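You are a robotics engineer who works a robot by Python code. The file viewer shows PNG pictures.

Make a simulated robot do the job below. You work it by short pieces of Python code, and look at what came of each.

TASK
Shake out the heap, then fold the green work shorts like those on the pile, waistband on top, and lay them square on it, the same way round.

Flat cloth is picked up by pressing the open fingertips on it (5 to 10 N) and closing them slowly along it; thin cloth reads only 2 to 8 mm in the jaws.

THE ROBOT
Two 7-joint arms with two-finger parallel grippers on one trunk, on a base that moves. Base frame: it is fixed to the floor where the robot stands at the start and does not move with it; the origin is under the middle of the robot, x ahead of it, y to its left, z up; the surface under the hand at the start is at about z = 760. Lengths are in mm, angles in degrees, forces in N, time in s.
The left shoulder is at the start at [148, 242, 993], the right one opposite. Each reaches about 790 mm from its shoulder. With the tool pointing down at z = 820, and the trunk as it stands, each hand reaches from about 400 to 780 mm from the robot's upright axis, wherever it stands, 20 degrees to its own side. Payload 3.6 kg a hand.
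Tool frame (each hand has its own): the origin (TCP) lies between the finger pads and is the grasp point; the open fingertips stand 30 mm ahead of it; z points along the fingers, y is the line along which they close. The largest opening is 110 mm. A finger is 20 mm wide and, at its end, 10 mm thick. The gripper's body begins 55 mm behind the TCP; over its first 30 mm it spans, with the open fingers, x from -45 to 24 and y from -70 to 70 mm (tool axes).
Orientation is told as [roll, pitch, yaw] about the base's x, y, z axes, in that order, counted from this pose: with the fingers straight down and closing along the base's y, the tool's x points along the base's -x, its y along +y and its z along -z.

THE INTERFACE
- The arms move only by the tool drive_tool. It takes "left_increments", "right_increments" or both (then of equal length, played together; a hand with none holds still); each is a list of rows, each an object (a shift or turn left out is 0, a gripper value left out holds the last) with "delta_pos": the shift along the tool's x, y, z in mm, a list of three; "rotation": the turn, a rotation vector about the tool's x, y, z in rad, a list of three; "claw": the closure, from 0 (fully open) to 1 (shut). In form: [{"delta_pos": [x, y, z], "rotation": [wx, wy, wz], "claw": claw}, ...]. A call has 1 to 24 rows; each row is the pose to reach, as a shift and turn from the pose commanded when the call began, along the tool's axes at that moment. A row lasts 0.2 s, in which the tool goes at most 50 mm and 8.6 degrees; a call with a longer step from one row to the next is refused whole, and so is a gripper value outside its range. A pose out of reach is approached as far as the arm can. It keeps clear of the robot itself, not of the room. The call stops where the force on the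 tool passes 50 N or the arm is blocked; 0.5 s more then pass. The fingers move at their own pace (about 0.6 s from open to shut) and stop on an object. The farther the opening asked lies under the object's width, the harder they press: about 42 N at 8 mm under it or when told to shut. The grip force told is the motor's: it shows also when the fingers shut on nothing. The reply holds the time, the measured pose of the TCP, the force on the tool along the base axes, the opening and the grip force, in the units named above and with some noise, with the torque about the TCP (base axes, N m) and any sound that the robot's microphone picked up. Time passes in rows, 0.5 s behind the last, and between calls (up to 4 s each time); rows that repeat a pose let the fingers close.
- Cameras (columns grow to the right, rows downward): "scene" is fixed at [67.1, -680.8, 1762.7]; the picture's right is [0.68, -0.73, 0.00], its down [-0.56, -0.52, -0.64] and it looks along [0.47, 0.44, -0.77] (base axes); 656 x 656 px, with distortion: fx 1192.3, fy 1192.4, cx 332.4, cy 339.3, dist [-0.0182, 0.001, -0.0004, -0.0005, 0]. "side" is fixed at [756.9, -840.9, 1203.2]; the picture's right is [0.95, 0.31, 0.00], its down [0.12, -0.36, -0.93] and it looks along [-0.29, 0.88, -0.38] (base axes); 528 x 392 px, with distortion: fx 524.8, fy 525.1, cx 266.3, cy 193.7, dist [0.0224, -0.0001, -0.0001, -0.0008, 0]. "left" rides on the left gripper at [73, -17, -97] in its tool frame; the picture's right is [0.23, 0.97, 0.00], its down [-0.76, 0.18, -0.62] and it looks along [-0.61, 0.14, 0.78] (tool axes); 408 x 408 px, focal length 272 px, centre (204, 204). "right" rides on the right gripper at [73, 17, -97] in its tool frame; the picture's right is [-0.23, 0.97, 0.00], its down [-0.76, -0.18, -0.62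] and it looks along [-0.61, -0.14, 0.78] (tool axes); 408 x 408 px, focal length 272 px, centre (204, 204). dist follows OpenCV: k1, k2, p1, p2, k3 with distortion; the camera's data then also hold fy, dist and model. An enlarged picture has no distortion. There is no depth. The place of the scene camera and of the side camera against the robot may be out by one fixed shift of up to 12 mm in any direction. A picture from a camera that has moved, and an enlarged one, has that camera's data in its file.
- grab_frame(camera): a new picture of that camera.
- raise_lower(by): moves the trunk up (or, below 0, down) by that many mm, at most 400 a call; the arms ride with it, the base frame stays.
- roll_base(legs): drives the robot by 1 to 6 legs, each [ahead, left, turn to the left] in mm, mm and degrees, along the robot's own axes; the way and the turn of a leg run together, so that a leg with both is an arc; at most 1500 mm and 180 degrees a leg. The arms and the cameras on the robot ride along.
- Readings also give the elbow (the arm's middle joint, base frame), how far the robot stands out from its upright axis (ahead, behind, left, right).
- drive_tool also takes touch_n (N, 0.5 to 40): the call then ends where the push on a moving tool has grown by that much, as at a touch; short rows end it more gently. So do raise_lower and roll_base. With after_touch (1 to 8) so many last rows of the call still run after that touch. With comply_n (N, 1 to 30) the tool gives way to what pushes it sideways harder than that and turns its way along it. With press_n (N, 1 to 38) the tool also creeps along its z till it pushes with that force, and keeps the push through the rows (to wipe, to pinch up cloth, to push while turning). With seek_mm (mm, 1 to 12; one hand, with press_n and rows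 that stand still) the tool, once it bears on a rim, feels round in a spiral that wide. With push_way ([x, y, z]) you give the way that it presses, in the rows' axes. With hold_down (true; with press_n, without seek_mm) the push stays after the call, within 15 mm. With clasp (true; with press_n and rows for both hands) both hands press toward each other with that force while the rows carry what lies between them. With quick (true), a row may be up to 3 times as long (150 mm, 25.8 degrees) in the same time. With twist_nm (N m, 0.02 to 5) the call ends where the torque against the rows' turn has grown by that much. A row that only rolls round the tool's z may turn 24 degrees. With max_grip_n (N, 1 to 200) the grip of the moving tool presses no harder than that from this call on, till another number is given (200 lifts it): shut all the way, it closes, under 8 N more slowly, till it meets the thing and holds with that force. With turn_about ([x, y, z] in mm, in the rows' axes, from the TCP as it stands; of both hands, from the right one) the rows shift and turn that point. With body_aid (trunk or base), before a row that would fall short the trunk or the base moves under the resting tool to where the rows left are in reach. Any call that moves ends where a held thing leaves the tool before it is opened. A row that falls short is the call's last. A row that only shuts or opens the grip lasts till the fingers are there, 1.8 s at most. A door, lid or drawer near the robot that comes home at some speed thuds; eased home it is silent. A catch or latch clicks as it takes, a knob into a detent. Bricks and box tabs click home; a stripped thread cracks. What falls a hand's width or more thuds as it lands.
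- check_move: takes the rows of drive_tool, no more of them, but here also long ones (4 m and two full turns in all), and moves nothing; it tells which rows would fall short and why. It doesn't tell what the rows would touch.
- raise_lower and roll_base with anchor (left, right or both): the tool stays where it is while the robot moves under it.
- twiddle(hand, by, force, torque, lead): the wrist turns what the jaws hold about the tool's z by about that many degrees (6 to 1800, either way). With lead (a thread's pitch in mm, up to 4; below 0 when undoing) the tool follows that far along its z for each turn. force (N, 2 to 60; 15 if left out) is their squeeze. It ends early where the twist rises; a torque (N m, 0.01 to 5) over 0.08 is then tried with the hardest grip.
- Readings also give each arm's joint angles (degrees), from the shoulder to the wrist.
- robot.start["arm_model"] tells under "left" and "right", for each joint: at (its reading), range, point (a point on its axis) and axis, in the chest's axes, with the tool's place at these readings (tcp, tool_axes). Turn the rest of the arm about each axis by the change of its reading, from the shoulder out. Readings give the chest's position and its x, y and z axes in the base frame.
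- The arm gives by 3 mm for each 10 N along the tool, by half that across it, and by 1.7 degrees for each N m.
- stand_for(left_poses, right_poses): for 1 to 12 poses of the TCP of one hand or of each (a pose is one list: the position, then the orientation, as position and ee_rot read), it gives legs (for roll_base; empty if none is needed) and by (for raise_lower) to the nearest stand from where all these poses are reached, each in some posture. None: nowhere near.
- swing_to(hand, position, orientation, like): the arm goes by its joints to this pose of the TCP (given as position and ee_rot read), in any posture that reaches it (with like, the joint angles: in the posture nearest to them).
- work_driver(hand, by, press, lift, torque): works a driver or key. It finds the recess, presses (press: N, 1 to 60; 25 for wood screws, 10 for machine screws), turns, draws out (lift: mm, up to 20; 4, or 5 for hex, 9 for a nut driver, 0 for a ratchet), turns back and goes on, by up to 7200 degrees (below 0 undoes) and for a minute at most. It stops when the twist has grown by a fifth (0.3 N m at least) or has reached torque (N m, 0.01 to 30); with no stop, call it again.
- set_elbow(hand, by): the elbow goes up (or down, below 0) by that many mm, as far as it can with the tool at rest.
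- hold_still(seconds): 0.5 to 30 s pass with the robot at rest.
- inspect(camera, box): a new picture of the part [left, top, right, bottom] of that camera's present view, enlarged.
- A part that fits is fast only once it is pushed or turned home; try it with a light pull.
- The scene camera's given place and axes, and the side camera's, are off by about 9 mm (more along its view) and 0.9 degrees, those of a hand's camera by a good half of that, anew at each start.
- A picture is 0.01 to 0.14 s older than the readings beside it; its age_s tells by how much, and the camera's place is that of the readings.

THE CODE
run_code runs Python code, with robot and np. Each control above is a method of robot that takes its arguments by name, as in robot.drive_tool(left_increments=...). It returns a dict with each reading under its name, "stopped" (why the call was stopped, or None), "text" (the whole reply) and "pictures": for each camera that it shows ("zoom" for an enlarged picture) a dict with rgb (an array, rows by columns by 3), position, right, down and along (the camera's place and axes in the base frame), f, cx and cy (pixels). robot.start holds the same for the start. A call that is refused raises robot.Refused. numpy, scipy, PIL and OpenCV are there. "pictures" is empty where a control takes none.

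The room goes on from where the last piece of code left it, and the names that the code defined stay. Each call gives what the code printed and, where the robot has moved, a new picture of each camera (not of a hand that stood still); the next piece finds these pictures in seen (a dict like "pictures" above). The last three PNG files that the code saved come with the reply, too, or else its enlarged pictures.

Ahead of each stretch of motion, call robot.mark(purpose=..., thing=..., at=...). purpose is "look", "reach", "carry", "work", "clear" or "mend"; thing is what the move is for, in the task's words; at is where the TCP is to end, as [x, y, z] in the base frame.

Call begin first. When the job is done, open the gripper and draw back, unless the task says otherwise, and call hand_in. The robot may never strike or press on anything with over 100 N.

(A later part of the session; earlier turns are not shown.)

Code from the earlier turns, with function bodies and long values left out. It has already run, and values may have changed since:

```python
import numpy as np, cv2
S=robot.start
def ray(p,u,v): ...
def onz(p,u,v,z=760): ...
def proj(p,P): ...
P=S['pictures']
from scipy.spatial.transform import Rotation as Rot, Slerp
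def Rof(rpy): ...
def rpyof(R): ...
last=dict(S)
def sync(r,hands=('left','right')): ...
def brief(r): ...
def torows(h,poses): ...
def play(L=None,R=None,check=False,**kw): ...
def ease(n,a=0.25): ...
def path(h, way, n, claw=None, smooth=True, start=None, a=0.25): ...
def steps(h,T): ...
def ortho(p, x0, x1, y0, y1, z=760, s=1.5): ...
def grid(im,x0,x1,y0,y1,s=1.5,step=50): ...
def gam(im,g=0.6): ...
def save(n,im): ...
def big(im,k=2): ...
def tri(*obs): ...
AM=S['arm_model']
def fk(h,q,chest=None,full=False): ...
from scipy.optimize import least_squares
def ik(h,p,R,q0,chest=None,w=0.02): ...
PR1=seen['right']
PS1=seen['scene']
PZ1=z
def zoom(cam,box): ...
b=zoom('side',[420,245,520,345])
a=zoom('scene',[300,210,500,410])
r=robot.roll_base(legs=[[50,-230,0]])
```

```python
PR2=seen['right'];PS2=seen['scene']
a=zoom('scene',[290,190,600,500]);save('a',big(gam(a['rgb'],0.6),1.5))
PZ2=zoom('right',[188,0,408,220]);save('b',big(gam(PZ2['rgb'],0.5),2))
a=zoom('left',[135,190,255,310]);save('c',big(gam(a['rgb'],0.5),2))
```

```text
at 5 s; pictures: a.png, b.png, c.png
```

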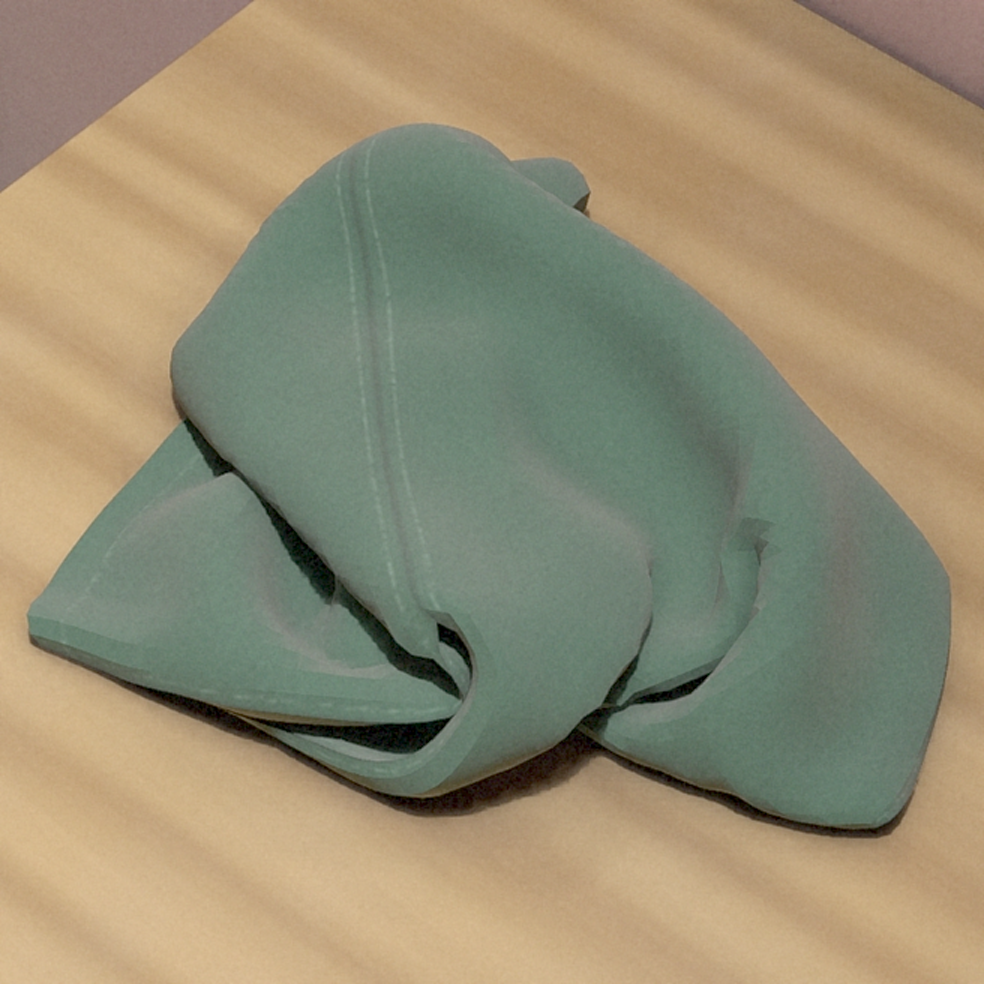

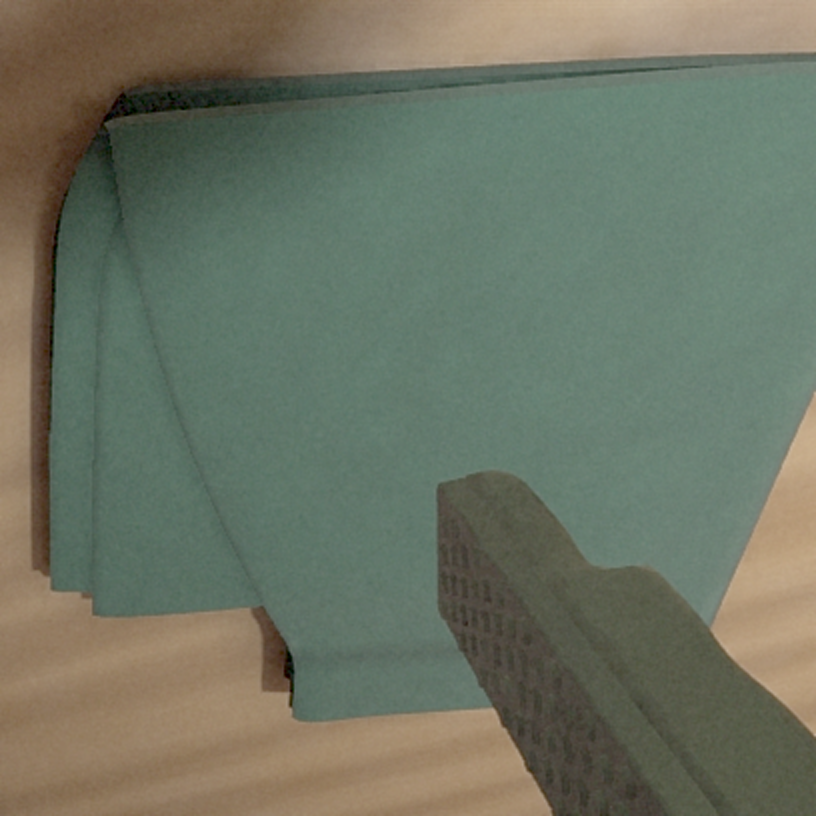

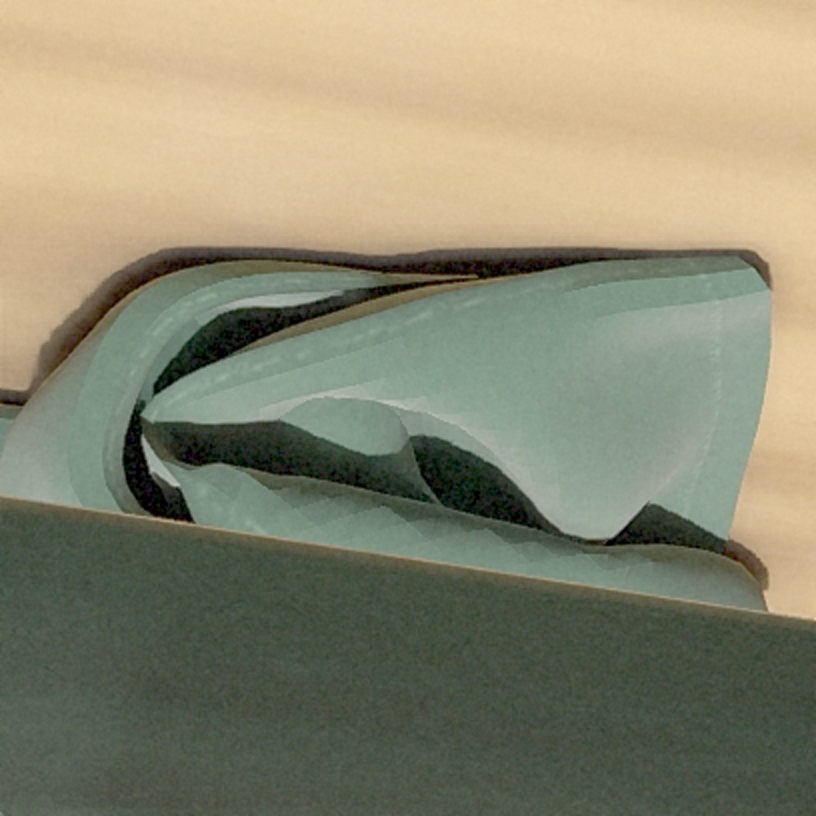

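```python
def Raxes(zdir,ydir):
    z=np.array(zdir,float);z/=np.linalg.norm(z);y=np.array(ydir,float);y=y-z*(y@z);y/=np.linalg.norm(y)
    return np.stack([np.cross(y,z),y,z],1)
def tilt(az,ang,yaw):
    # fingers lean by ang toward azimuth az; yaw as usual
    a=np.radians(az);ax=np.array([np.sin(a),-np.cos(a),0])
    return Rot.from_rotvec(ax*np.radians(ang)).as_matrix()@Rof([0,0,yaw])
RG=tilt(0,20,10);print(RG.round(2))
G=np.array([815,-110,825.])
pre=G-RG[:,2]*130
T=path('left',[([600,-170,1000],tilt(0,12,6)),(pre,RG)],11,claw=[0,0.3])
print(pre,steps('left',T));r=play(L=T+[(G,RG,None)],check=True)
if 'would fall short' not in r['text']:
    robot.mark(purpose='reach',thing='the heap (green work shorts)',at=list(pre))
    r=play(L=T)
```

```text
[[-0.93 -0.16  0.34]
 [-0.17  0.98  0.  ]
 [-0.34 -0.06 -0.94]]
[ 770.53738137 -110.          947.1600407 ] (np.float64(44.6), np.float64(2.8))
every row is in reach
t 8.0 stopped None
  left [769.4, -109.4, 948.1] [-3.9, -19.7, 10.7] F [0.7, 0.3, 0.6] w 77.9 g 0.1 q [125.5, 19.1, -88.6, 66.4, 118.6, -105.5, 90.8] el [495.0, 83.9, 1068.0]
  right [513.4, -858.0, 1100.4] [0.1, -4.1, -3.9] F [-0.2, -0.2, -0.2] w 110.2 g 0.1 q [146.5, 20.2, 72.1, 48.5, 10.2, 148.4, 45.9] el [423.9, -608.1, 1162.9]
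  left joints allow a turn about the tool's z of: [270.0, -110.0] | trunk travel left (down, up): [-113.0, 650.0] | robot x, y, heading: [48.8, -230.6, -0.0] | stands out: [740.0, 300.0, 380.0, 700.0] | chest position: [181.5, -232.3, 998.9]
at 8 s; pictures: scene, left, side
```

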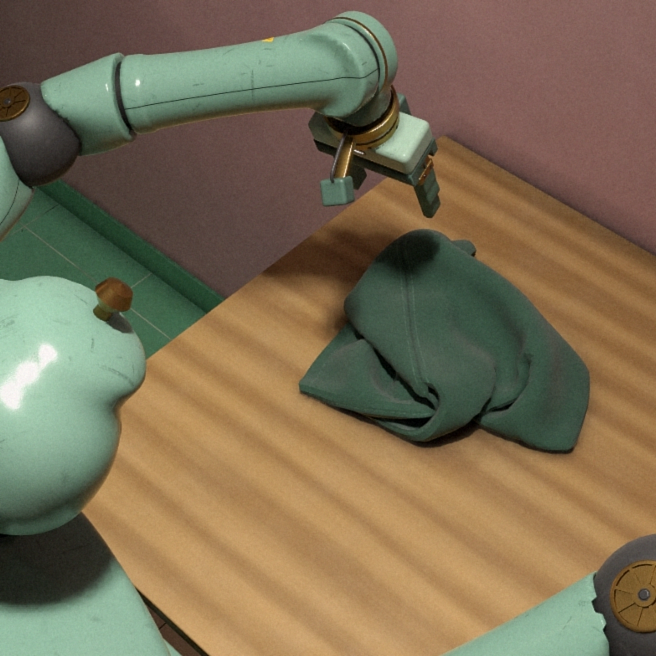

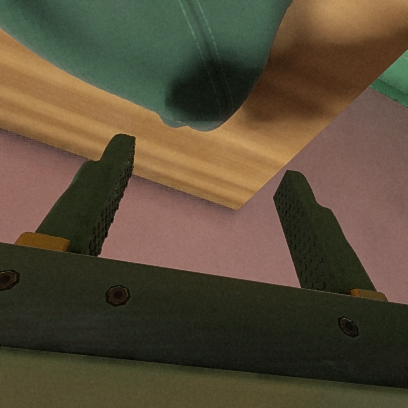

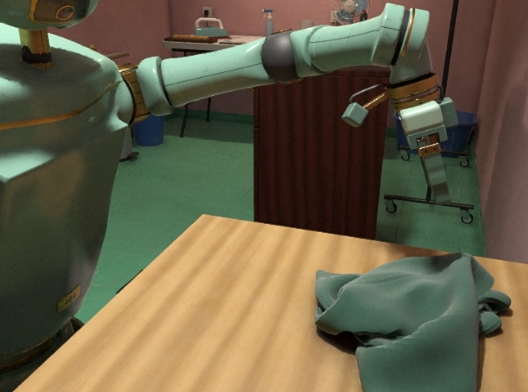

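```python
def tips(h,r=None):
    r=last if r is None else r
    p=np.array(r[h+'_position']);R=Rof(r[h+'_ee_rot']);w=r[h+'_width']
    return [p+R@np.array([x,s*(w/2+t),30]) for s in(-1,1) for t in (0,10) for x in(-10,10)]
def marks(z,pts,k=1,col=(255,0,0),g=0.6,im=None):
    im=big(gam(z['rgb'],g),k).copy() if im is None else im
    for u,v in proj(z,pts): cv2.circle(im,(int(round((u+.5)*k-.5)),int(round((v+.5)*k-.5))),2,col,-1)
    return im
zs=zoom('scene',[350,130,500,280]);zd=zoom('side',[390,170,528,310]);zl=zoom('left',[120,20,280,180])
save('a',marks(zs,tips('left'),1.3));save('b',marks(zd,tips('left'),1.8));save('c',marks(zl,[G],2))
CAL=[(dict(last),zs,zd)]
PL3=seen['left']
print(proj(PL3,tips('left')).round())
```

```text
[[127. 168.]
 [130. 133.]
 [108. 164.]
 [109. 129.]
 [264. 194.]
 [277. 165.]
 [280. 197.]
 [295. 168.]]
at 8 s; pictures: a.png, b.png, c.png
```

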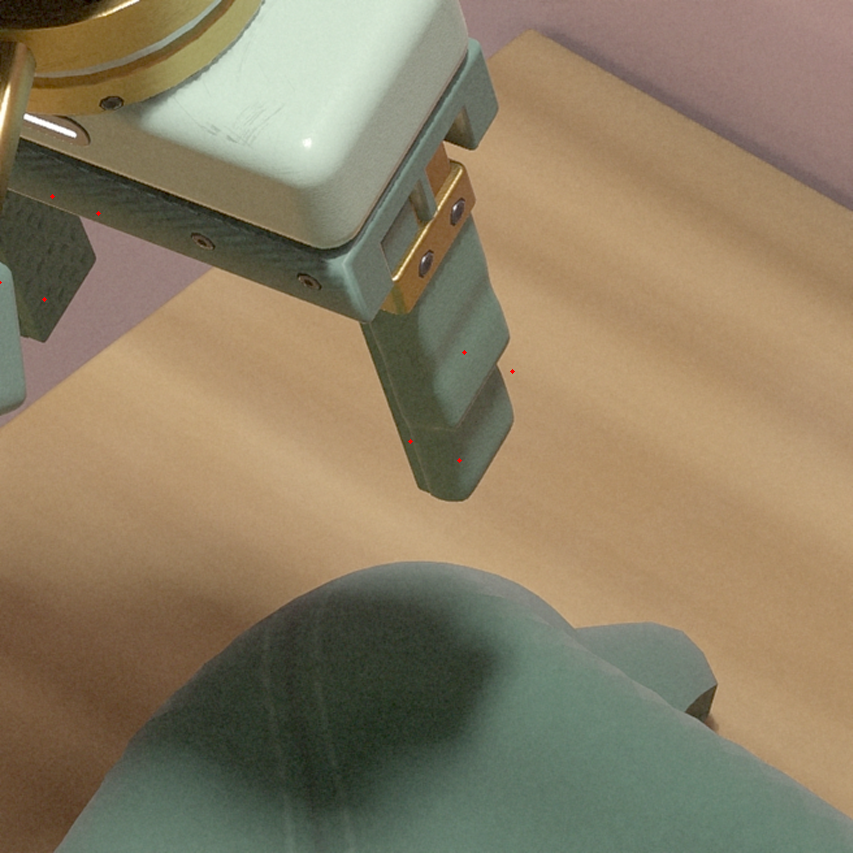

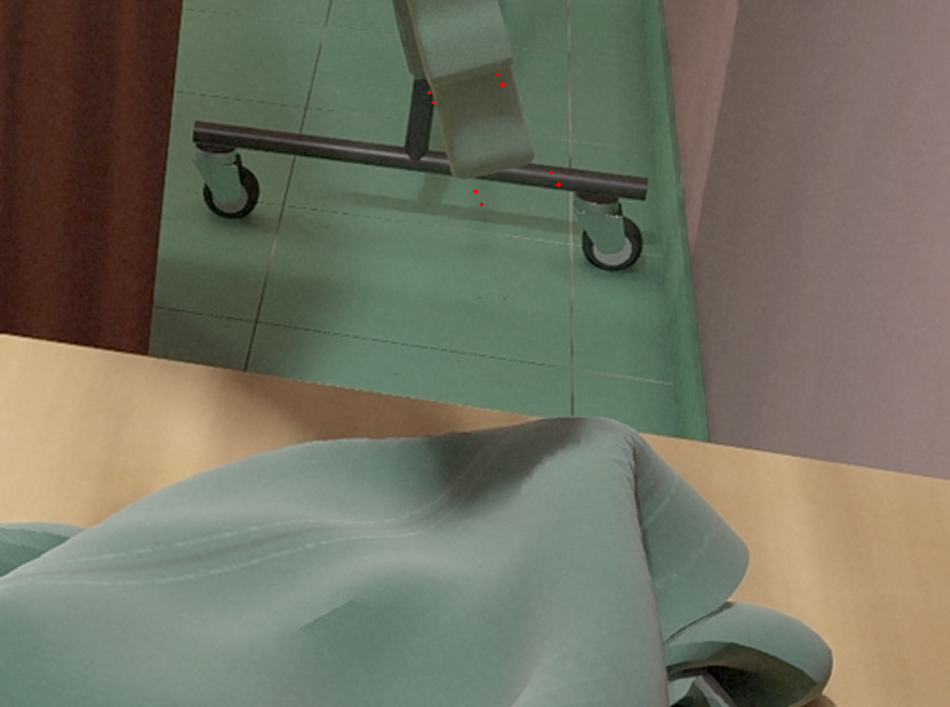

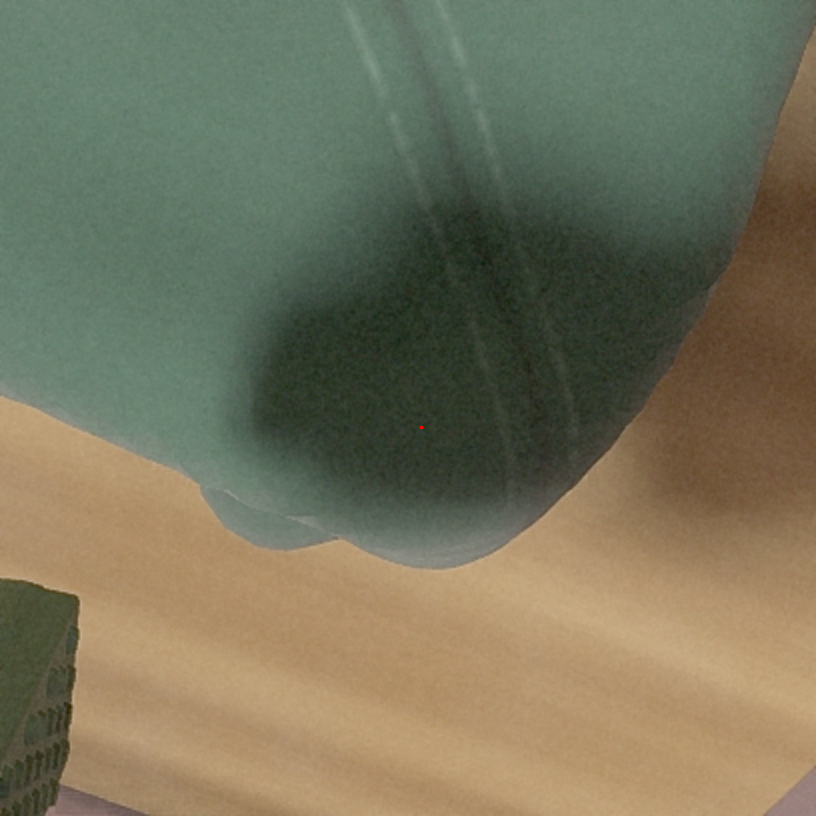

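```python
COR={c:np.zeros(6) for c in('scene','side','left','right')}
def fix(p,cam,cor=None,r=None):
    c=(COR if cor is None else cor)[cam];q=dict(p)
    if cam in('scene','side'): B=np.eye(3)
    else:
        B=p.get('toolR')
        if B is None: B=Rof(last[cam+'_ee_rot'])
    Rc=Rot.from_rotvec(B@np.radians(c[3:])).as_matrix()
    q['position']=np.array(p['position'])+B@c[:3]
    for k in('right','down','along'): q[k]=Rc@np.array(p[k])
    return q
def tag(p,cam,r):
    p=dict(p);p['cam']=cam
    if cam in('left','right'): p['toolR']=Rof(r[cam+'_ee_rot'])
    return p
r8=dict(last)
r5={'left_position':[400.6,-245.7,997.7],'left_ee_rot':[-0.1,0.2,0.1],'left_width':110.2,'right_ee_rot':[0.1,-4,-3.9]}
r3={'right_ee_rot':[0.1,-4.1,-3.8]}
def k2(u,v,k): return ((u+.5)/k-.5,(v+.5)/k-.5)
t8=tips('left',r8);t5=tips('left',r5);tl0=tips('left',S);tr0=tips('right',S)
OBS=[]  # (picture, known point or tie name, pixel, sigma in native px, zoom factor)
Zs=tag(zs,'scene',r8);Zd=tag(zd,'side',r8);L3=tag(PL3,'left',r8);L0=tag(P['left'],'left',S);R0p=tag(P['right'],'right',S)
SC=tag(P['scene'],'scene',S);SD=tag(P['side'],'side',S)
for i,uv in[(3,(465,502)),(2,(516,418)),(1,(419,489)),(5,(45,342)),(4,(96,259))]: OBS.append((Zs,t8[i],k2(*uv,1.3),8))
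for i,uv in[(3,(455,179)),(2,(534,161))]: OBS.append((Zd,t8[i],k2(*uv,1.8),4))
ims=[marks(PS2,t5,3,g=0.6)[1380:1680,690:990],marks(P['scene'],tr0,3)[1668:1968,1150:1450],marks(P['scene'],tl0,3)[1000:1300,0:300],
     marks(P['side'],tr0+tl0,3)[420:720,100:400]]
save('a',big(np.vstack([np.hstack(ims[:2]),np.hstack(ims[2:])]),1.6))
print(proj(PS2,t5).round(1),proj(P['scene'],tr0).round(1),proj(P['scene'],tl0).round(1),proj(P['side'],tr0).round(1))
za=zoom('left',[90,110,170,190]);zb=zoom('left',[250,145,330,225]);zc=zoom('right',[60,150,140,230]);ze=zoom('right',[280,105,360,185])
save('b',np.vstack([np.hstack([marks(za,t8,1,g=.45),marks(zb,t8,1,g=.45)]),np.hstack([marks(zc,tips('right'),1,g=.45),marks(ze,tips('right'),1,g=.45)])]))
```

```text
[[273.9 491.3]
 [255.9 507.2]
 [283.  498.6]
 [265.  514.7]
 [178.6 414.8]
 [160.6 429.2]
 [170.5 408.2]
 [152.4 422.5]] [[428.5 586.3]
 [410.8 604.6]
 [439.1 594.7]
 [421.5 613.2]
 [317.9 499. ]
 [299.9 515.4]
 [308.4 491.5]
 [290.5 507.8]] [[ 37.3 370.3]
 [ 18.6 384. ]
 [ 44.7 376.5]
 [ 26.  390.3]
 [-40.3 305.3]
 [-58.9 317.7]
 [-47.  299.7]
 [-65.6 312. ]] [[ 70.7 219.6]
 [ 53.8 216.9]
 [ 64.2 223.7]
 [ 47.1 221. ]
 [130.2 182. ]
 [115.4 180.1]
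 [134.6 179.2]
 [120.1 177.3]]
at 8 s; pictures: a.png, b.png
```

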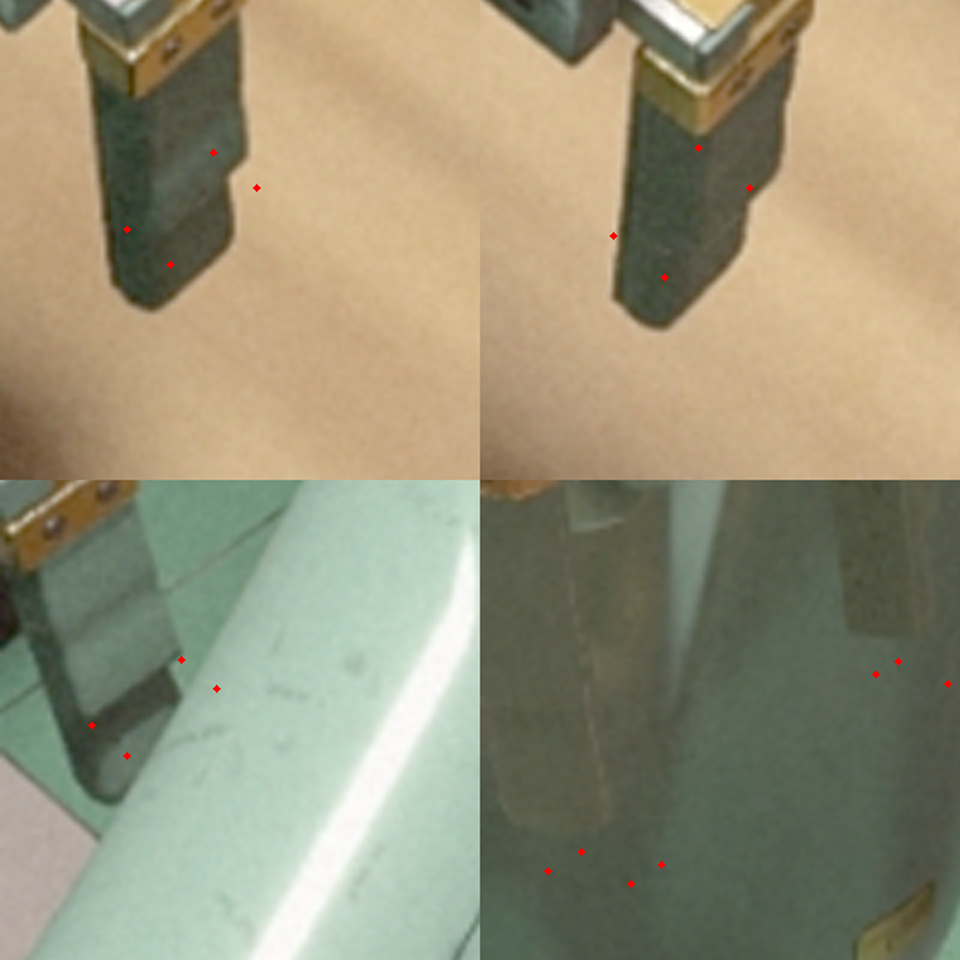

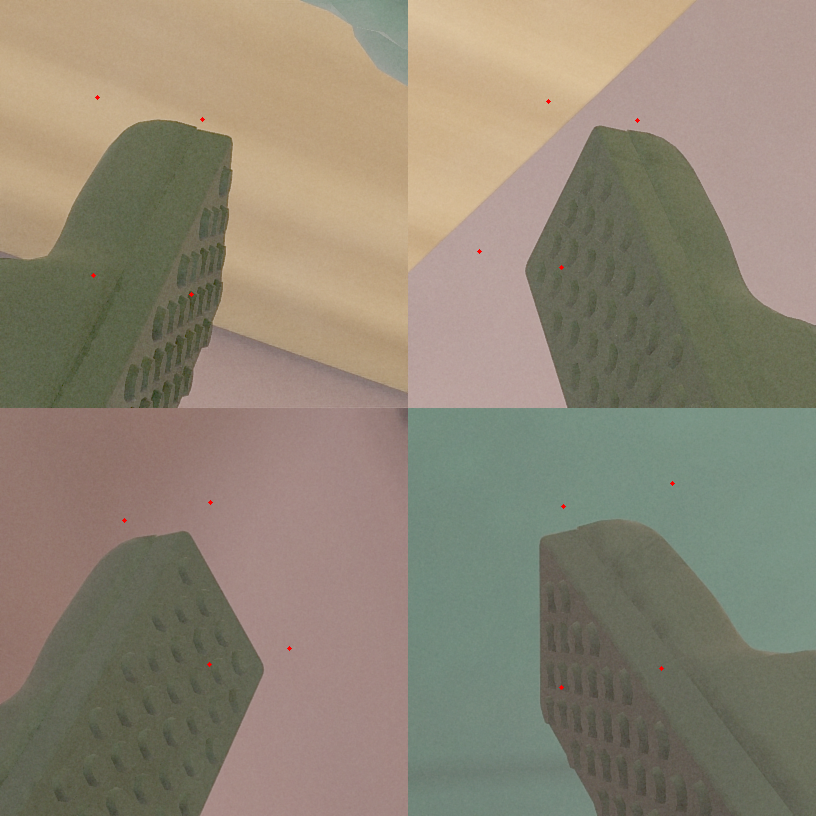

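```python
OBS=OBS[:7]
def addd(pic,pts,idx,d,sig):
    for i in idx: OBS.append((pic,pts[i],tuple(proj(pic,pts[i])[0]+np.array(d)),sig))
addd(SC,t5,[1,3],(-3.6,10.6),2);addd(SC,tr0,[1,3],(-0.4,12.1),2);addd(SC,tl0,[3],(-3.1,10.8),2)
addd(SD,tr0,[2,3],(-8,-9.4),1.5);addd(SD,tr0,[5],(-6.3,-8.7),1.5)
trn=tips('right')
for pic,cam,pt,uv in[(za,'left',t8[1],(233,135)),(zb,'left',t8[5],(188,124)),(zb,'left',t8[4],(116,270)),(zc,'right',trn[1],(188,121)),(zc,'right',trn[0],(265,262)),(ze,'right',trn[5],(131,129)),(ze,'right',trn[4],(131,302))]:
    OBS.append((tag(pic,cam,r8),pt,uv,4))
OBS+= [(Zs,'far',k2(530,28,1.3),3),(L3,'far',(238,209),1),(SC,'near',(7,467),1),(SD,'near',(203.5,214.5),0.7),(L0,'near',(241,75),1)]
RZ1=tag(PZ1,'right',r3);RZ2=tag(PZ2,'right',r5)
OBS+= [(RZ1,'p_nr',k2(49,207,2),2),(RZ2,'p_nr',k2(106,126,2),2),(RZ1,'p_fr',k2(384,648,2),2),(RZ2,'p_fr',k2(294,722,2),2),(RZ1,'p_leg',k2(169,562,2),2),(RZ2,'p_leg',k2(93,616,2),2)]
TIE={'far':[1031,20,760],'near':[341,24,760],'p_nr':[520,-840,797],'p_fr':[800,-815,797],'p_leg':[710,-900,790]}
def bundle():
    cams=list(COR);names=list(TIE)
    def un(x): return {c:x[6*i:6*i+6] for i,c in enumerate(cams)},{n:x[24+3*i:27+3*i] for i,n in enumerate(names)}
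    def f(x):
        cor,tie=un(x);res=[]
        for pic,pt,uv,sg in OBS:
            X=tie[pt] if isinstance(pt,str) else pt
            res+=list((proj(fix(pic,pic['cam'],cor),X)[0]-uv)/sg)
        for c in cams:
            k=1 if c in('scene','side') else 0.5
            res+=list(cor[c][:3]/(8*k))+list(cor[c][3:]/(0.6*k))
        res+=[(tie['far'][2]-tie['near'][2])/1,(tie['near'][2]-ZT[0])/ZT[1],(tie['far'][1]-tie['near'][1])/3]
        return np.array(res)
    s=least_squares(f,np.concatenate([COR[c] for c in cams]+[np.array(TIE[n],float) for n in names]))
    cor,tie=un(s.x)
    for c in cams: COR[c]=cor[c];print(c,cor[c].round(2))
    for n in names: TIE[n]=tie[n];print(n,tie[n].round(1))
    print(s.fun[:2*len(OBS)].round(1))
ZT=[760,8];bundle()
def F(p,cam=None): return fix(p,p.get('cam',cam))
print(tri((F(Zs),*k2(425,562,1.3)),(F(Zd),*k2(600,420,1.8)),(F(tag(zl,'left',r8)),*k2(440,566,2))))
print(tri((F(Zs),*k2(717,690,1.3)),(F(Zd),*k2(832,660,1.8))))
```

```text
scene [ 9.84  0.18 -1.78  0.32  0.04  0.2 ]
side [10.17  3.06 -2.64 -0.39 -0.5   0.49]
left [-0.43 -3.22  4.84  0.13 -0.36  0.19]
right [ 1.32  2.81  1.8  -0.04  0.03  0.09]
far [1041.    28.3  758.3]
near [345.6  25.4 758.3]
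p_nr [ 510.8 -832.9  798.8]
p_fr [ 794.9 -810.2  797.6]
p_leg [ 701.1 -891.3  795.3]
[-0.1  0.1  0.1 -0.4 -0.4 -0.4  0.3 -0.   0.6 -0.4  0.3 -0.1  0.1 -0.3
  0.8  0.1  0.8  0.2 -0.6  0.1 -0.6  0.2  0.4 -0.6  0.1  0.   0.2 -0.
  0.4  0.2  0.   0.3  0.3 -1.1 -0.3  0.3 -0.3 -0.2  0.7  0.7 -0.2 -1.
 -0.1  0.5 -0.4  0.3 -1.2  0.5 -0.1  0.2 -0.6  0.2  0.5  0.8 -0.5 -0.7
  0.4  0.6 -0.2 -0.6  0.2  0.5 -0.1 -0.2  0.1  0.2]
(array([ 831.6, -106.7,  831.7]), [4.1, 5.0, 5.2])
(array([ 891.4, -143.5,  781.7]), [3.8, 3.8])
at 8 s; pictures: none, as the robot has not moved
```

```python
G=np.array([817,-108,830.])
T=path('left',[(G,RG)],5)
T+=[(G,RG,c) for c in(0.45,0.6,0.75,0.9,1.0)]
robot.mark(purpose='reach',thing='the heap (green work shorts)',at=list(G))
r=play(L=T)
```

```text
t 17.2 stopped None
  left [816.3, -107.6, 831.0] [-3.7, -19.7, 10.7] F [-0.1, -0.7, 0.7] w 5.1 g 42.7 q [112.3, 13.5, -88.2, 52.8, 104.0, -91.7, 78.0] el [509.9, 52.9, 998.9]
  right [513.3, -858.1, 1100.3] [0.1, -4.1, -3.9] F [-0.1, 0.0, -0.1] w 110.2 g 0.0 q [146.5, 20.2, 72.1, 48.5, 10.2, 148.4, 45.9] el [423.9, -608.1, 1162.9]
  left joints allow a turn about the tool's z of: [250.0, -100.0] | trunk travel left (down, up): [-113.0, 650.0] | robot x, y, heading: [48.8, -230.6, -0.0] | stands out: [790.0, 300.0, 350.0, 700.0] | chest position: [181.4, -232.4, 998.9]
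at 17 s; pictures: scene, left, side
```

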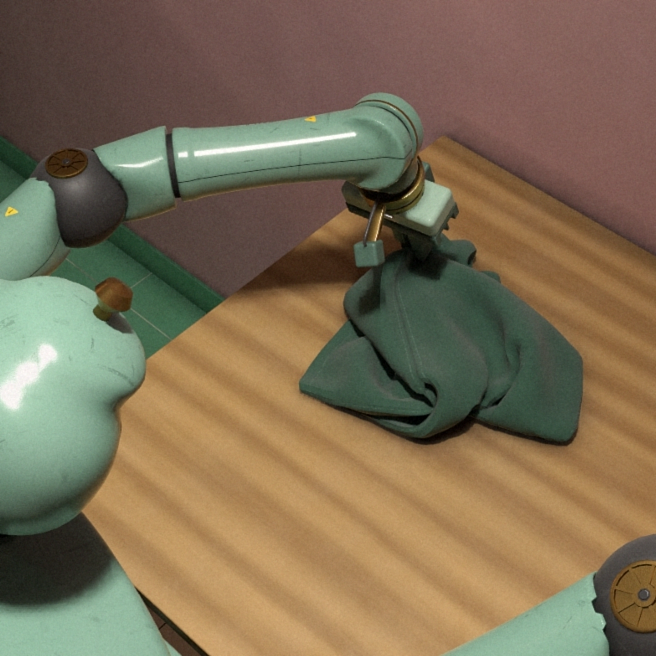

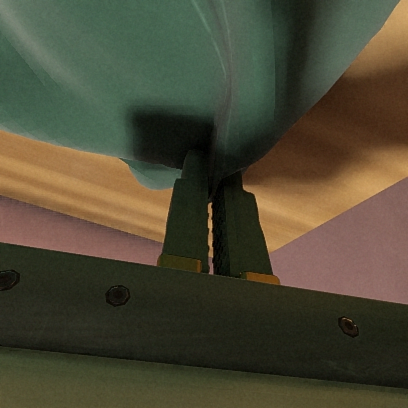

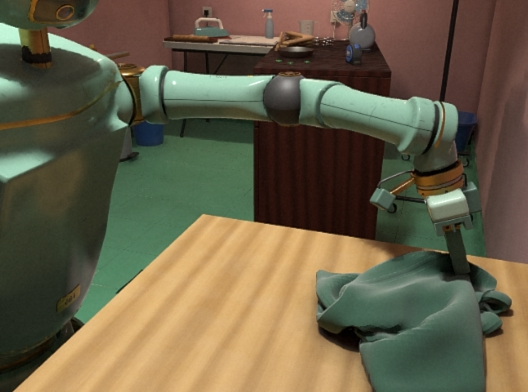

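```python
top=np.array([660,-190,1320.])
T=path('left',[([790,-120,950],tilt(-5,25,5)),([720,-160,1150],tilt(-15,40,-10)),(top,tilt(-22,58,-22))],16)
print(steps('left',T));r=play(L=T,check=True)
if 'would fall short' not in r['text']:
    robot.mark(purpose='work',thing='shake out the heap',at=list(top))
    r=play(L=T)
```

```text
(np.float64(40.0), np.float64(4.6))
every row is in reach
t 21.4 stopped None
  left [658.6, -189.0, 1320.6] [-0.3, -57.7, -21.6] F [0.5, 0.5, -2.6] w 5.1 g 42.2 q [153.7, 12.3, -66.5, 61.0, 115.5, -106.9, 67.0] el [420.0, 48.9, 1212.1]
  right [513.5, -858.0, 1100.3] [0.1, -4.0, -3.9] F [-0.2, -0.1, 0.1] w 110.2 g 0.1 q [146.1, 20.1, 72.0, 48.8, 10.6, 148.2, 46.0] el [425.1, -608.1, 1164.2]
  left joints allow a turn about the tool's z of: [240.0, -110.0] | trunk travel left (down, up): [-113.0, 650.0] | robot x, y, heading: [48.8, -230.6, -0.0] | stands out: [640.0, 300.0, 360.0, 700.0] | chest position: [180.6, -232.2, 1000.5]
at 21 s; pictures: scene, left, side
```

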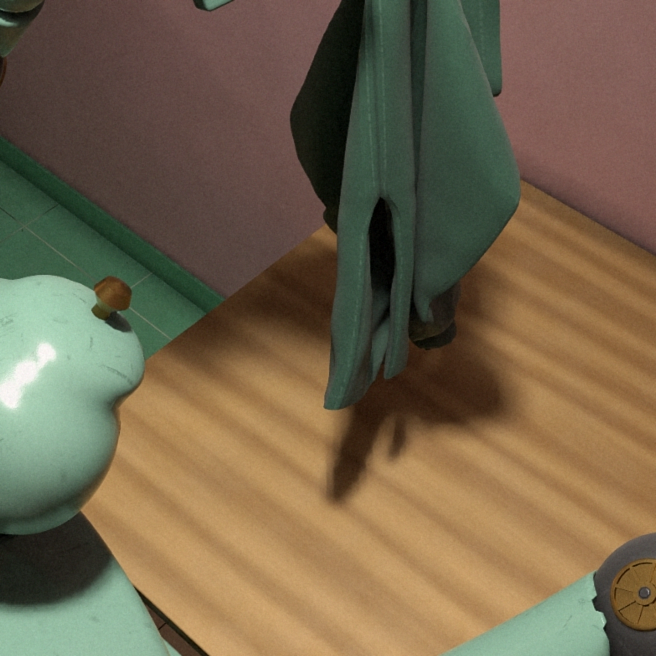

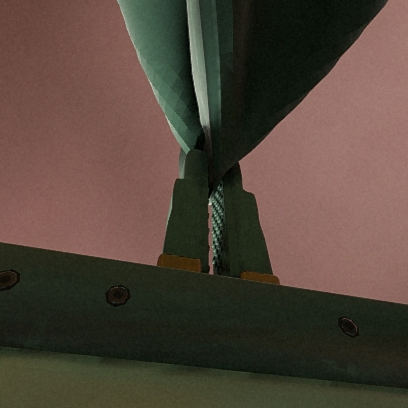

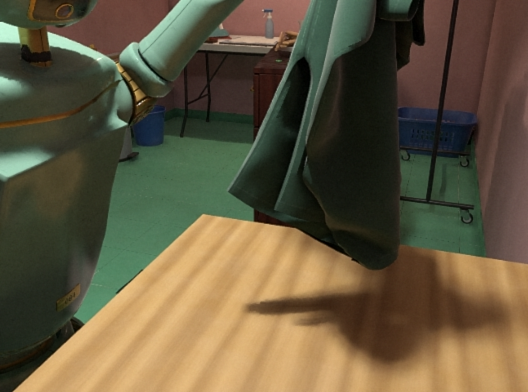

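```python
def Z(cam,box):
    return fix(tag(zoom(cam,box),cam,last),cam)
def G_(cam):
    return fix(tag(robot.grab_frame(camera=cam)['pictures'][cam],cam,last),cam)
A=Z('side',[330,0,460,97]);B=Z('scene',[400,0,560,160]);C=Z('side',[180,0,500,300])
save('a',big(gam(A['rgb'],.5),1.8));save('b',big(gam(B['rgb'],.5),1.3));save('c',big(gam(C['rgb'],.5),2))
```

```text
at 25 s; pictures: a.png, b.png, c.png
```

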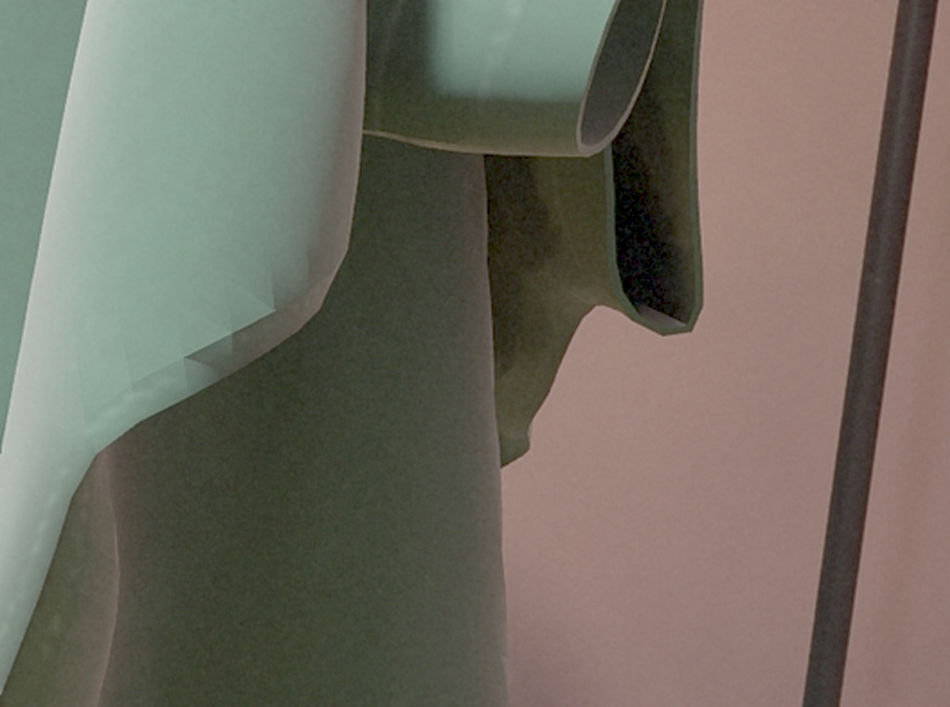

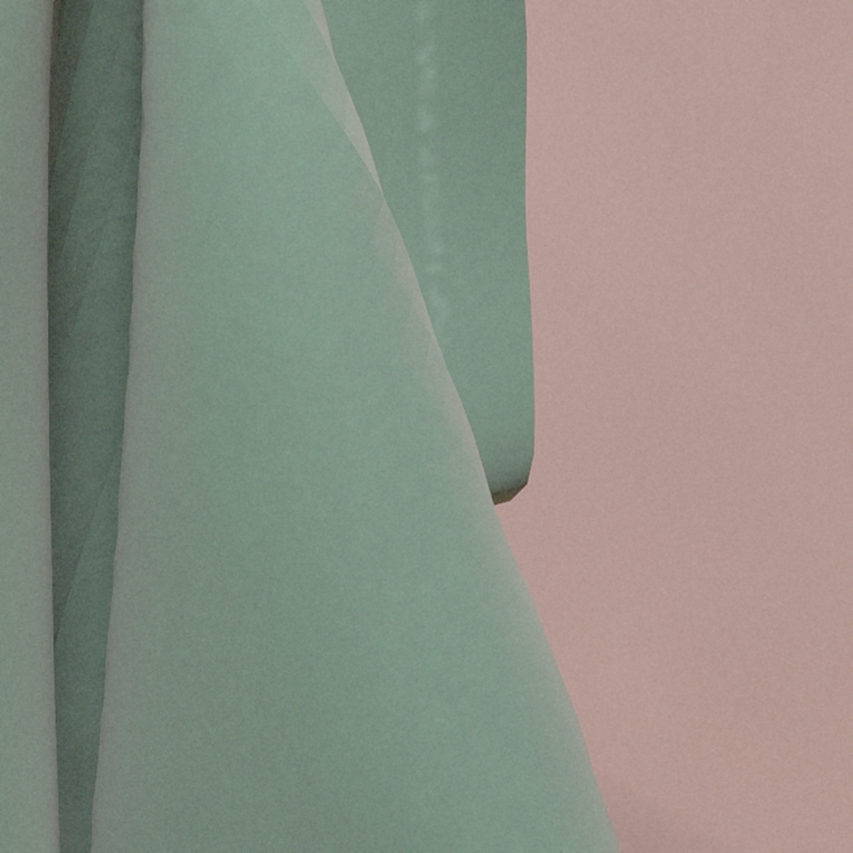

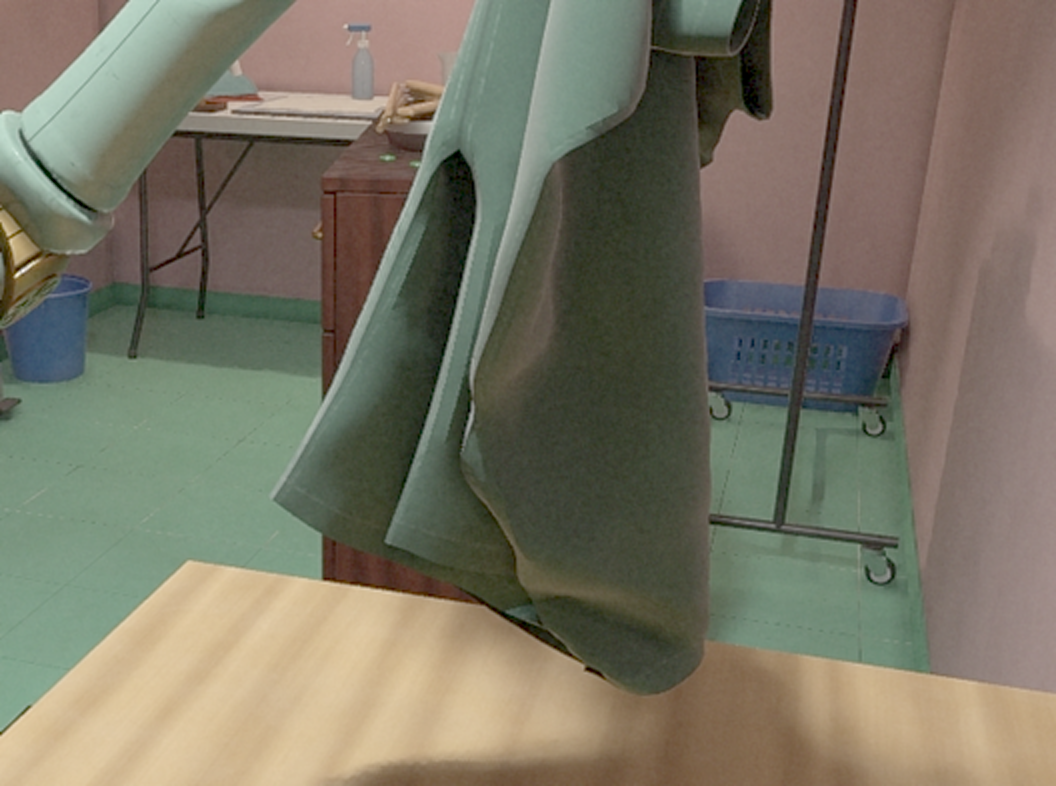

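```python
print('near corner',tri((A,*k2(588,152,1.8)),(B,*k2(524,490,1.3))))
print('crotch',tri((C,*k2(460,150,2)),(G_('scene'),380,197)))
SCn=G_('scene')
print('hem in L',tri((C,*k2(274,498,2)),(SCn,325,408)))
print('hem in R',tri((C,*k2(386,544,2)),(SCn,386,378)))
print('low',tri((C,*k2(650,692,2)),(SCn,432,346)))
print('hip R',tri((C,*k2(625,118,2)),(SCn,520,190)))
for y in(-250,-200,-150,-100):
    o,d=ray(A,*k2(690,330,1.8));X=o+d*(y-o[1])/d[1];print(X.round(),np.linalg.norm(X-np.array(last['left_position'])).round())
```

```text
near corner (array([ 726.8, -253.7, 1158.1]), [0.5, 0.5])
crotch (array([ 611.3, -231.5, 1111.4]), [1.5, 1.5])
hem in L (array([ 525. , -250.1,  938.6]), [4.0, 4.0])
hem in R (array([ 589.2, -264.1,  930.1]), [2.5, 2.5])
low (array([ 710.9, -223.6,  844.9]), [9.4, 9.4])
hip R (array([ 687.5, -313.9, 1130.9]), [10.9, 10.9])
[ 743. -250. 1134.] 214.0
[ 741. -200. 1128.] 210.0
[ 739. -150. 1122.] 217.0
[ 737. -100. 1117.] 236.0
at 26 s; pictures: none, as the robot has not moved
```

```python
Lp=np.array([570,-170,1290.]);LR=tilt(-87,58,-87)
Rp=np.array([540,-385,1135.]);RR=tilt(90,88,90)
n=20
TL=path('left',[(Lp,LR)],n)
TR=path('right',[([520,-640,1120],tilt(50,40,45)),(Rp,RR)],n,claw=[0,0.45])
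print(steps('left',TL),steps('right',TR))
r=play(L=TL+[TL[-1]],R=TR+[(Rp+[0,115,0],RR,None)],check=True)
if 'would fall short' not in r['text']:
    robot.mark(purpose='reach',thing='waistband end of the shorts',at=list(Rp))
    r=play(L=TL,R=TR)
```

```text
(np.float64(5.9), np.float64(4.0)) (np.float64(30.9), np.float64(7.5))
right hand would fall short: row 12, 13, 14, 15, 16, 17, 18, 19, 20, 21 (row 12: joint 1, 6 at its end (1 is at the shoulder); short by 19.0 mm and 5.0 degrees; another posture of the arm reaches the last pose; with body_aid the robot looks for a place from which the rows are in reach)
at 26 s; pictures: scene, side
```

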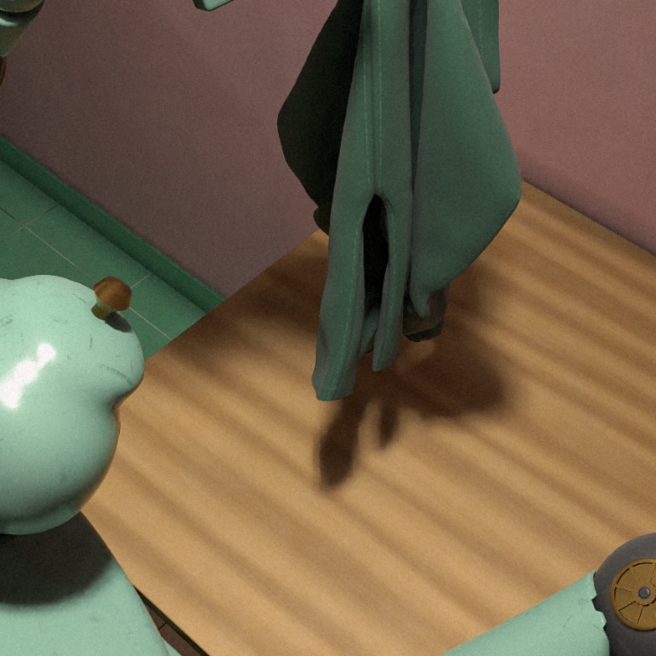

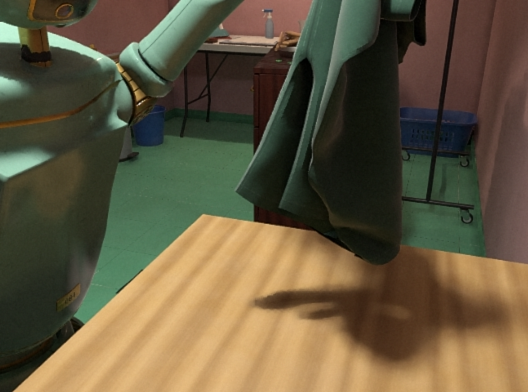

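```python
def postures(h,p,R,N=25,chest=None,seed=0):
    rg=np.array(AM[h]['range']);rng=np.random.default_rng(seed);out=[]
    for i in range(N):
        q0=rg[:,0]+(rg[:,1]-rg[:,0])*rng.uniform(.1,.9,7)
        q,e=ik(h,p,R,q0,chest,w=0.005)
        if e<1: out.append((q,fk(h,q,chest,full=True)[2][3]))
    return sorted(out,key=lambda a:(a[0][5]>0,a[1][2]))
for q,e in postures('right',Rp,RR): print(q.round(),e.round())
def chk(L=None,R=None):
    a={}
    if L is not None: a['left_increments']=torows('left',L)
    if R is not None: a['right_increments']=torows('right',R)
    return robot.check_move(**a)['text']
for way in ([([600,-680,1120],tilt(0,60,0))],[([600,-620,1120],tilt(20,75,20))],[([620,-650,1130],tilt(10,80,10)),([620,-500,1135],tilt(50,88,50))]):
    TR=path('right',way+[(Rp,RR)],23)
    print(steps('right',TR),chk(R=TR+[(Rp+[0,115,0],RR,None)]))
```

```text
[  84.   -1.   20.  112.  154. -144.   52.] [ 488. -478.  874.]
[  85.   -5.   23.  112.  159. -154.   60.] [ 490. -461.  880.]
[ 81.  41. -13. 112. 149. -81.   2.] [ 419. -674.  898.]
[ 86.  52. -26. 112. 157. -70. -11.] [ 393. -711.  933.]
[ 141.   68.  -97.  112. -164.  -55.  -54.] [ 325. -752. 1062.]
[ 10. 147.   6. 112. -96. -87. -91.] [ 278. -641. 1246.]
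[ 84.  47. -20. 112. -68.  74. 133.] [ 404. -697.  917.]
[111.  65. -61. 112. -33.  57. 113.] [ 350. -747. 1008.]
[117.  67. -68. 112. -29.  56. 110.] [ 345. -750. 1019.]
[119.  67. -71. 112. -27.  56. 109.] [ 343. -750. 1022.]
[142.  68. -99. 112. -12.  55.  96.] [ 324. -752. 1064.]
[-27. 114.  67. 112.  -5.  56.  90.] [ 316. -749. 1085.]
[-25. 114.  65. 112.  -4.  56.  89.] [ 315. -749. 1089.]
[  5. 131.  22. 112.  24.  70.  56.] [ 284. -701. 1191.]
(np.float64(29.0), np.float64(7.9)) right hand would fall short: row 17, 18, 19, 20, 21, 22, 23, 24 (row 17: joint 1, 6 at its end (1 is at the shoulder); short by 18.0 mm and 5.0 degrees; another posture of the arm reaches the last pose; with body_aid the robot looks for a place from which the rows are in reach)
(np.float64(27.3), np.float64(7.7)) right hand would fall short: row 17, 18, 19, 20, 21, 22, 23, 24 (row 17: joint 1, 6 at its end (1 is at the shoulder); short by 21.0 mm and 6.0 degrees; another posture of the arm reaches the last pose; with body_aid the robot looks for a place from which the rows are in reach)
(np.float64(32.7), np.float64(8.4)) right hand would fall short: row 18, 19, 20, 21, 22, 23, 24 (row 18: joint 1, 6 at its end (1 is at the shoulder); short by 15.0 mm and 4.0 degrees; another posture of the arm reaches the last pose; with body_aid the robot looks for a place from which the rows are in reach)
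at 26 s; pictures: scene, side
```

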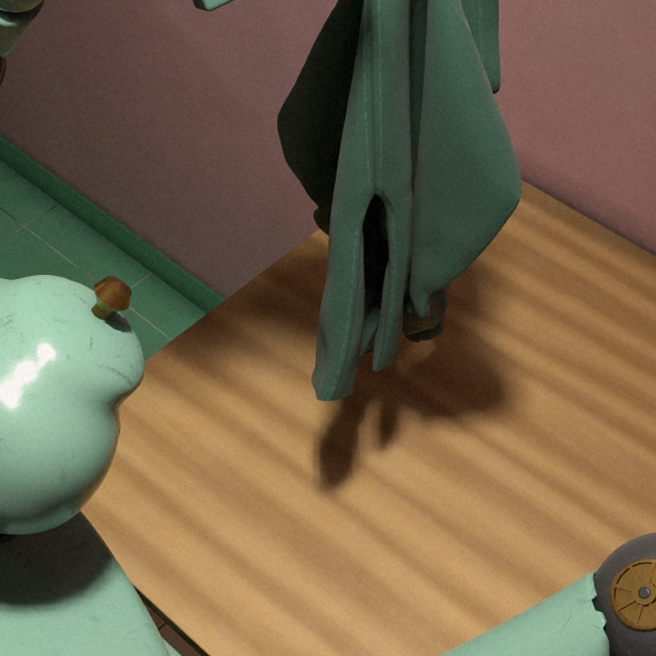

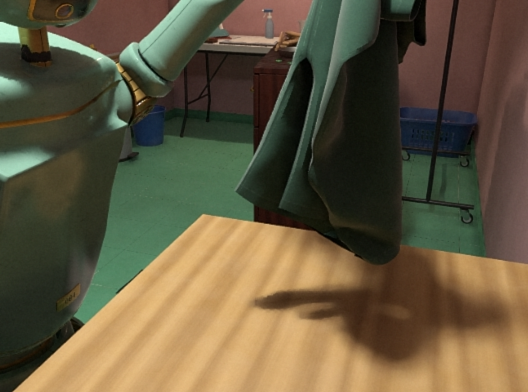

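```python
RR=tilt(90,112,90)
Cg=np.array([540,-262,1138.])
Rp=Cg-RR[:,2]*150
print(Rp,rpyof(RR))
q0=np.array(last['right_joint angles'])
for like in ([100,55,-45,112,-40,60,110],[111,65,-61,112,-33,57,113]):
    q1,e=ik('right',Rp,RR,like);print(q1.round(),e)
    for s in np.linspace(0,1,7):
        p,R,pts=fk('right',q0+(q1-q0)*s,full=True);print('  ',p.round(),R[:,2].round(2),'el',pts[3].round(),'wr',pts[5].round())
    # follow-on poses
    q=q1
    for p,R in [(Cg,RR),(np.array([560,-380,1300.]),tilt(45,65,70)),(np.array([560,-450,1330.]),tilt(35,55,75)),(np.array([840,-460,810.]),tilt(35,38,90))]:
        q,e=ik('right',p,R,q);print('   ->',q.round(),round(e,1))
```

```text
[ 540.         -401.07757819 1081.80901099] [180. -68. -90.]
[ 63.  58. -26. 118. -23.  49.  95.] 0.009606992979085774
   [ 512. -858. 1101.] [ 0.07 -0.   -1.  ] el [ 425. -608. 1164.] wr [ 499. -857. 1290.]
   [ 355. -915. 1092.] [-0.51 -0.16 -0.84] el [ 442. -635. 1106.] wr [ 453. -884. 1252.]
   [ 250. -877. 1181.] [-0.93 -0.07 -0.37] el [ 445. -659. 1048.] wr [ 426. -864. 1251.]
   [ 258. -767. 1286.] [-0.96  0.2   0.17] el [ 434. -680.  993.] wr [ 441. -805. 1254.]
   [ 360. -627. 1319.] [-0.68  0.52  0.51] el [ 410. -699.  945.] wr [ 490. -726. 1222.]
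   [ 480. -497. 1241.] [-0.3   0.78  0.55] el [ 376. -717.  906.] wr [ 536. -645. 1136.]
   [ 540. -401. 1082.] [-0.    0.93  0.37] el [ 334. -733.  880.] wr [ 540. -577. 1011.]
   -> [ 91.  42. -51. 120. -26.  21. 113.] 0.0
   -> [163.  47. -81.  93. -86.  80. 150.] 0.0
   -> [170.  44. -84.  76. -96. 105. 120.] 0.0
   -> [108.  34. -92.  60. -97.  57.  97.] 0.0
[ 75.  67. -44. 118.  -5.  49.  79.] 0.012545952245997869
   [ 512. -858. 1101.] [ 0.07 -0.   -1.  ] el [ 425. -608. 1164.] wr [ 499. -857. 1290.]
   [ 344. -921. 1106.] [-0.47 -0.19 -0.86] el [ 434. -641. 1114.] wr [ 433. -885. 1269.]
   [ 228. -879. 1202.] [-0.89 -0.12 -0.43] el [ 432. -669. 1066.] wr [ 398. -855. 1284.]
   [ 231. -759. 1313.] [-0.99  0.14  0.1 ] el [ 420. -694. 1020.] wr [ 418. -786. 1295.]
   [ 338. -612. 1347.] [-0.74  0.47  0.47] el [ 397. -715.  980.] wr [ 480. -701. 1257.]
   [ 471. -483. 1261.] [-0.35  0.76  0.56] el [ 365. -735.  948.] wr [ 536. -627. 1155.]
   [ 540. -401. 1082.] [-0.    0.93  0.37] el [ 325. -752.  927.] wr [ 540. -577. 1011.]
   -> [ 98.  46. -59. 120.  -3.  19.  92.] 0.0
   -> [170.  48. -91.  93. -79.  75. 149.] 0.0
   -> [170.  44. -84.  76. -96. 105. 120.] 0.0
   -> [108.  34. -92.  60. -97.  57.  97.] 0.0
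at 26 s; pictures: none, as the robot has not moved
```

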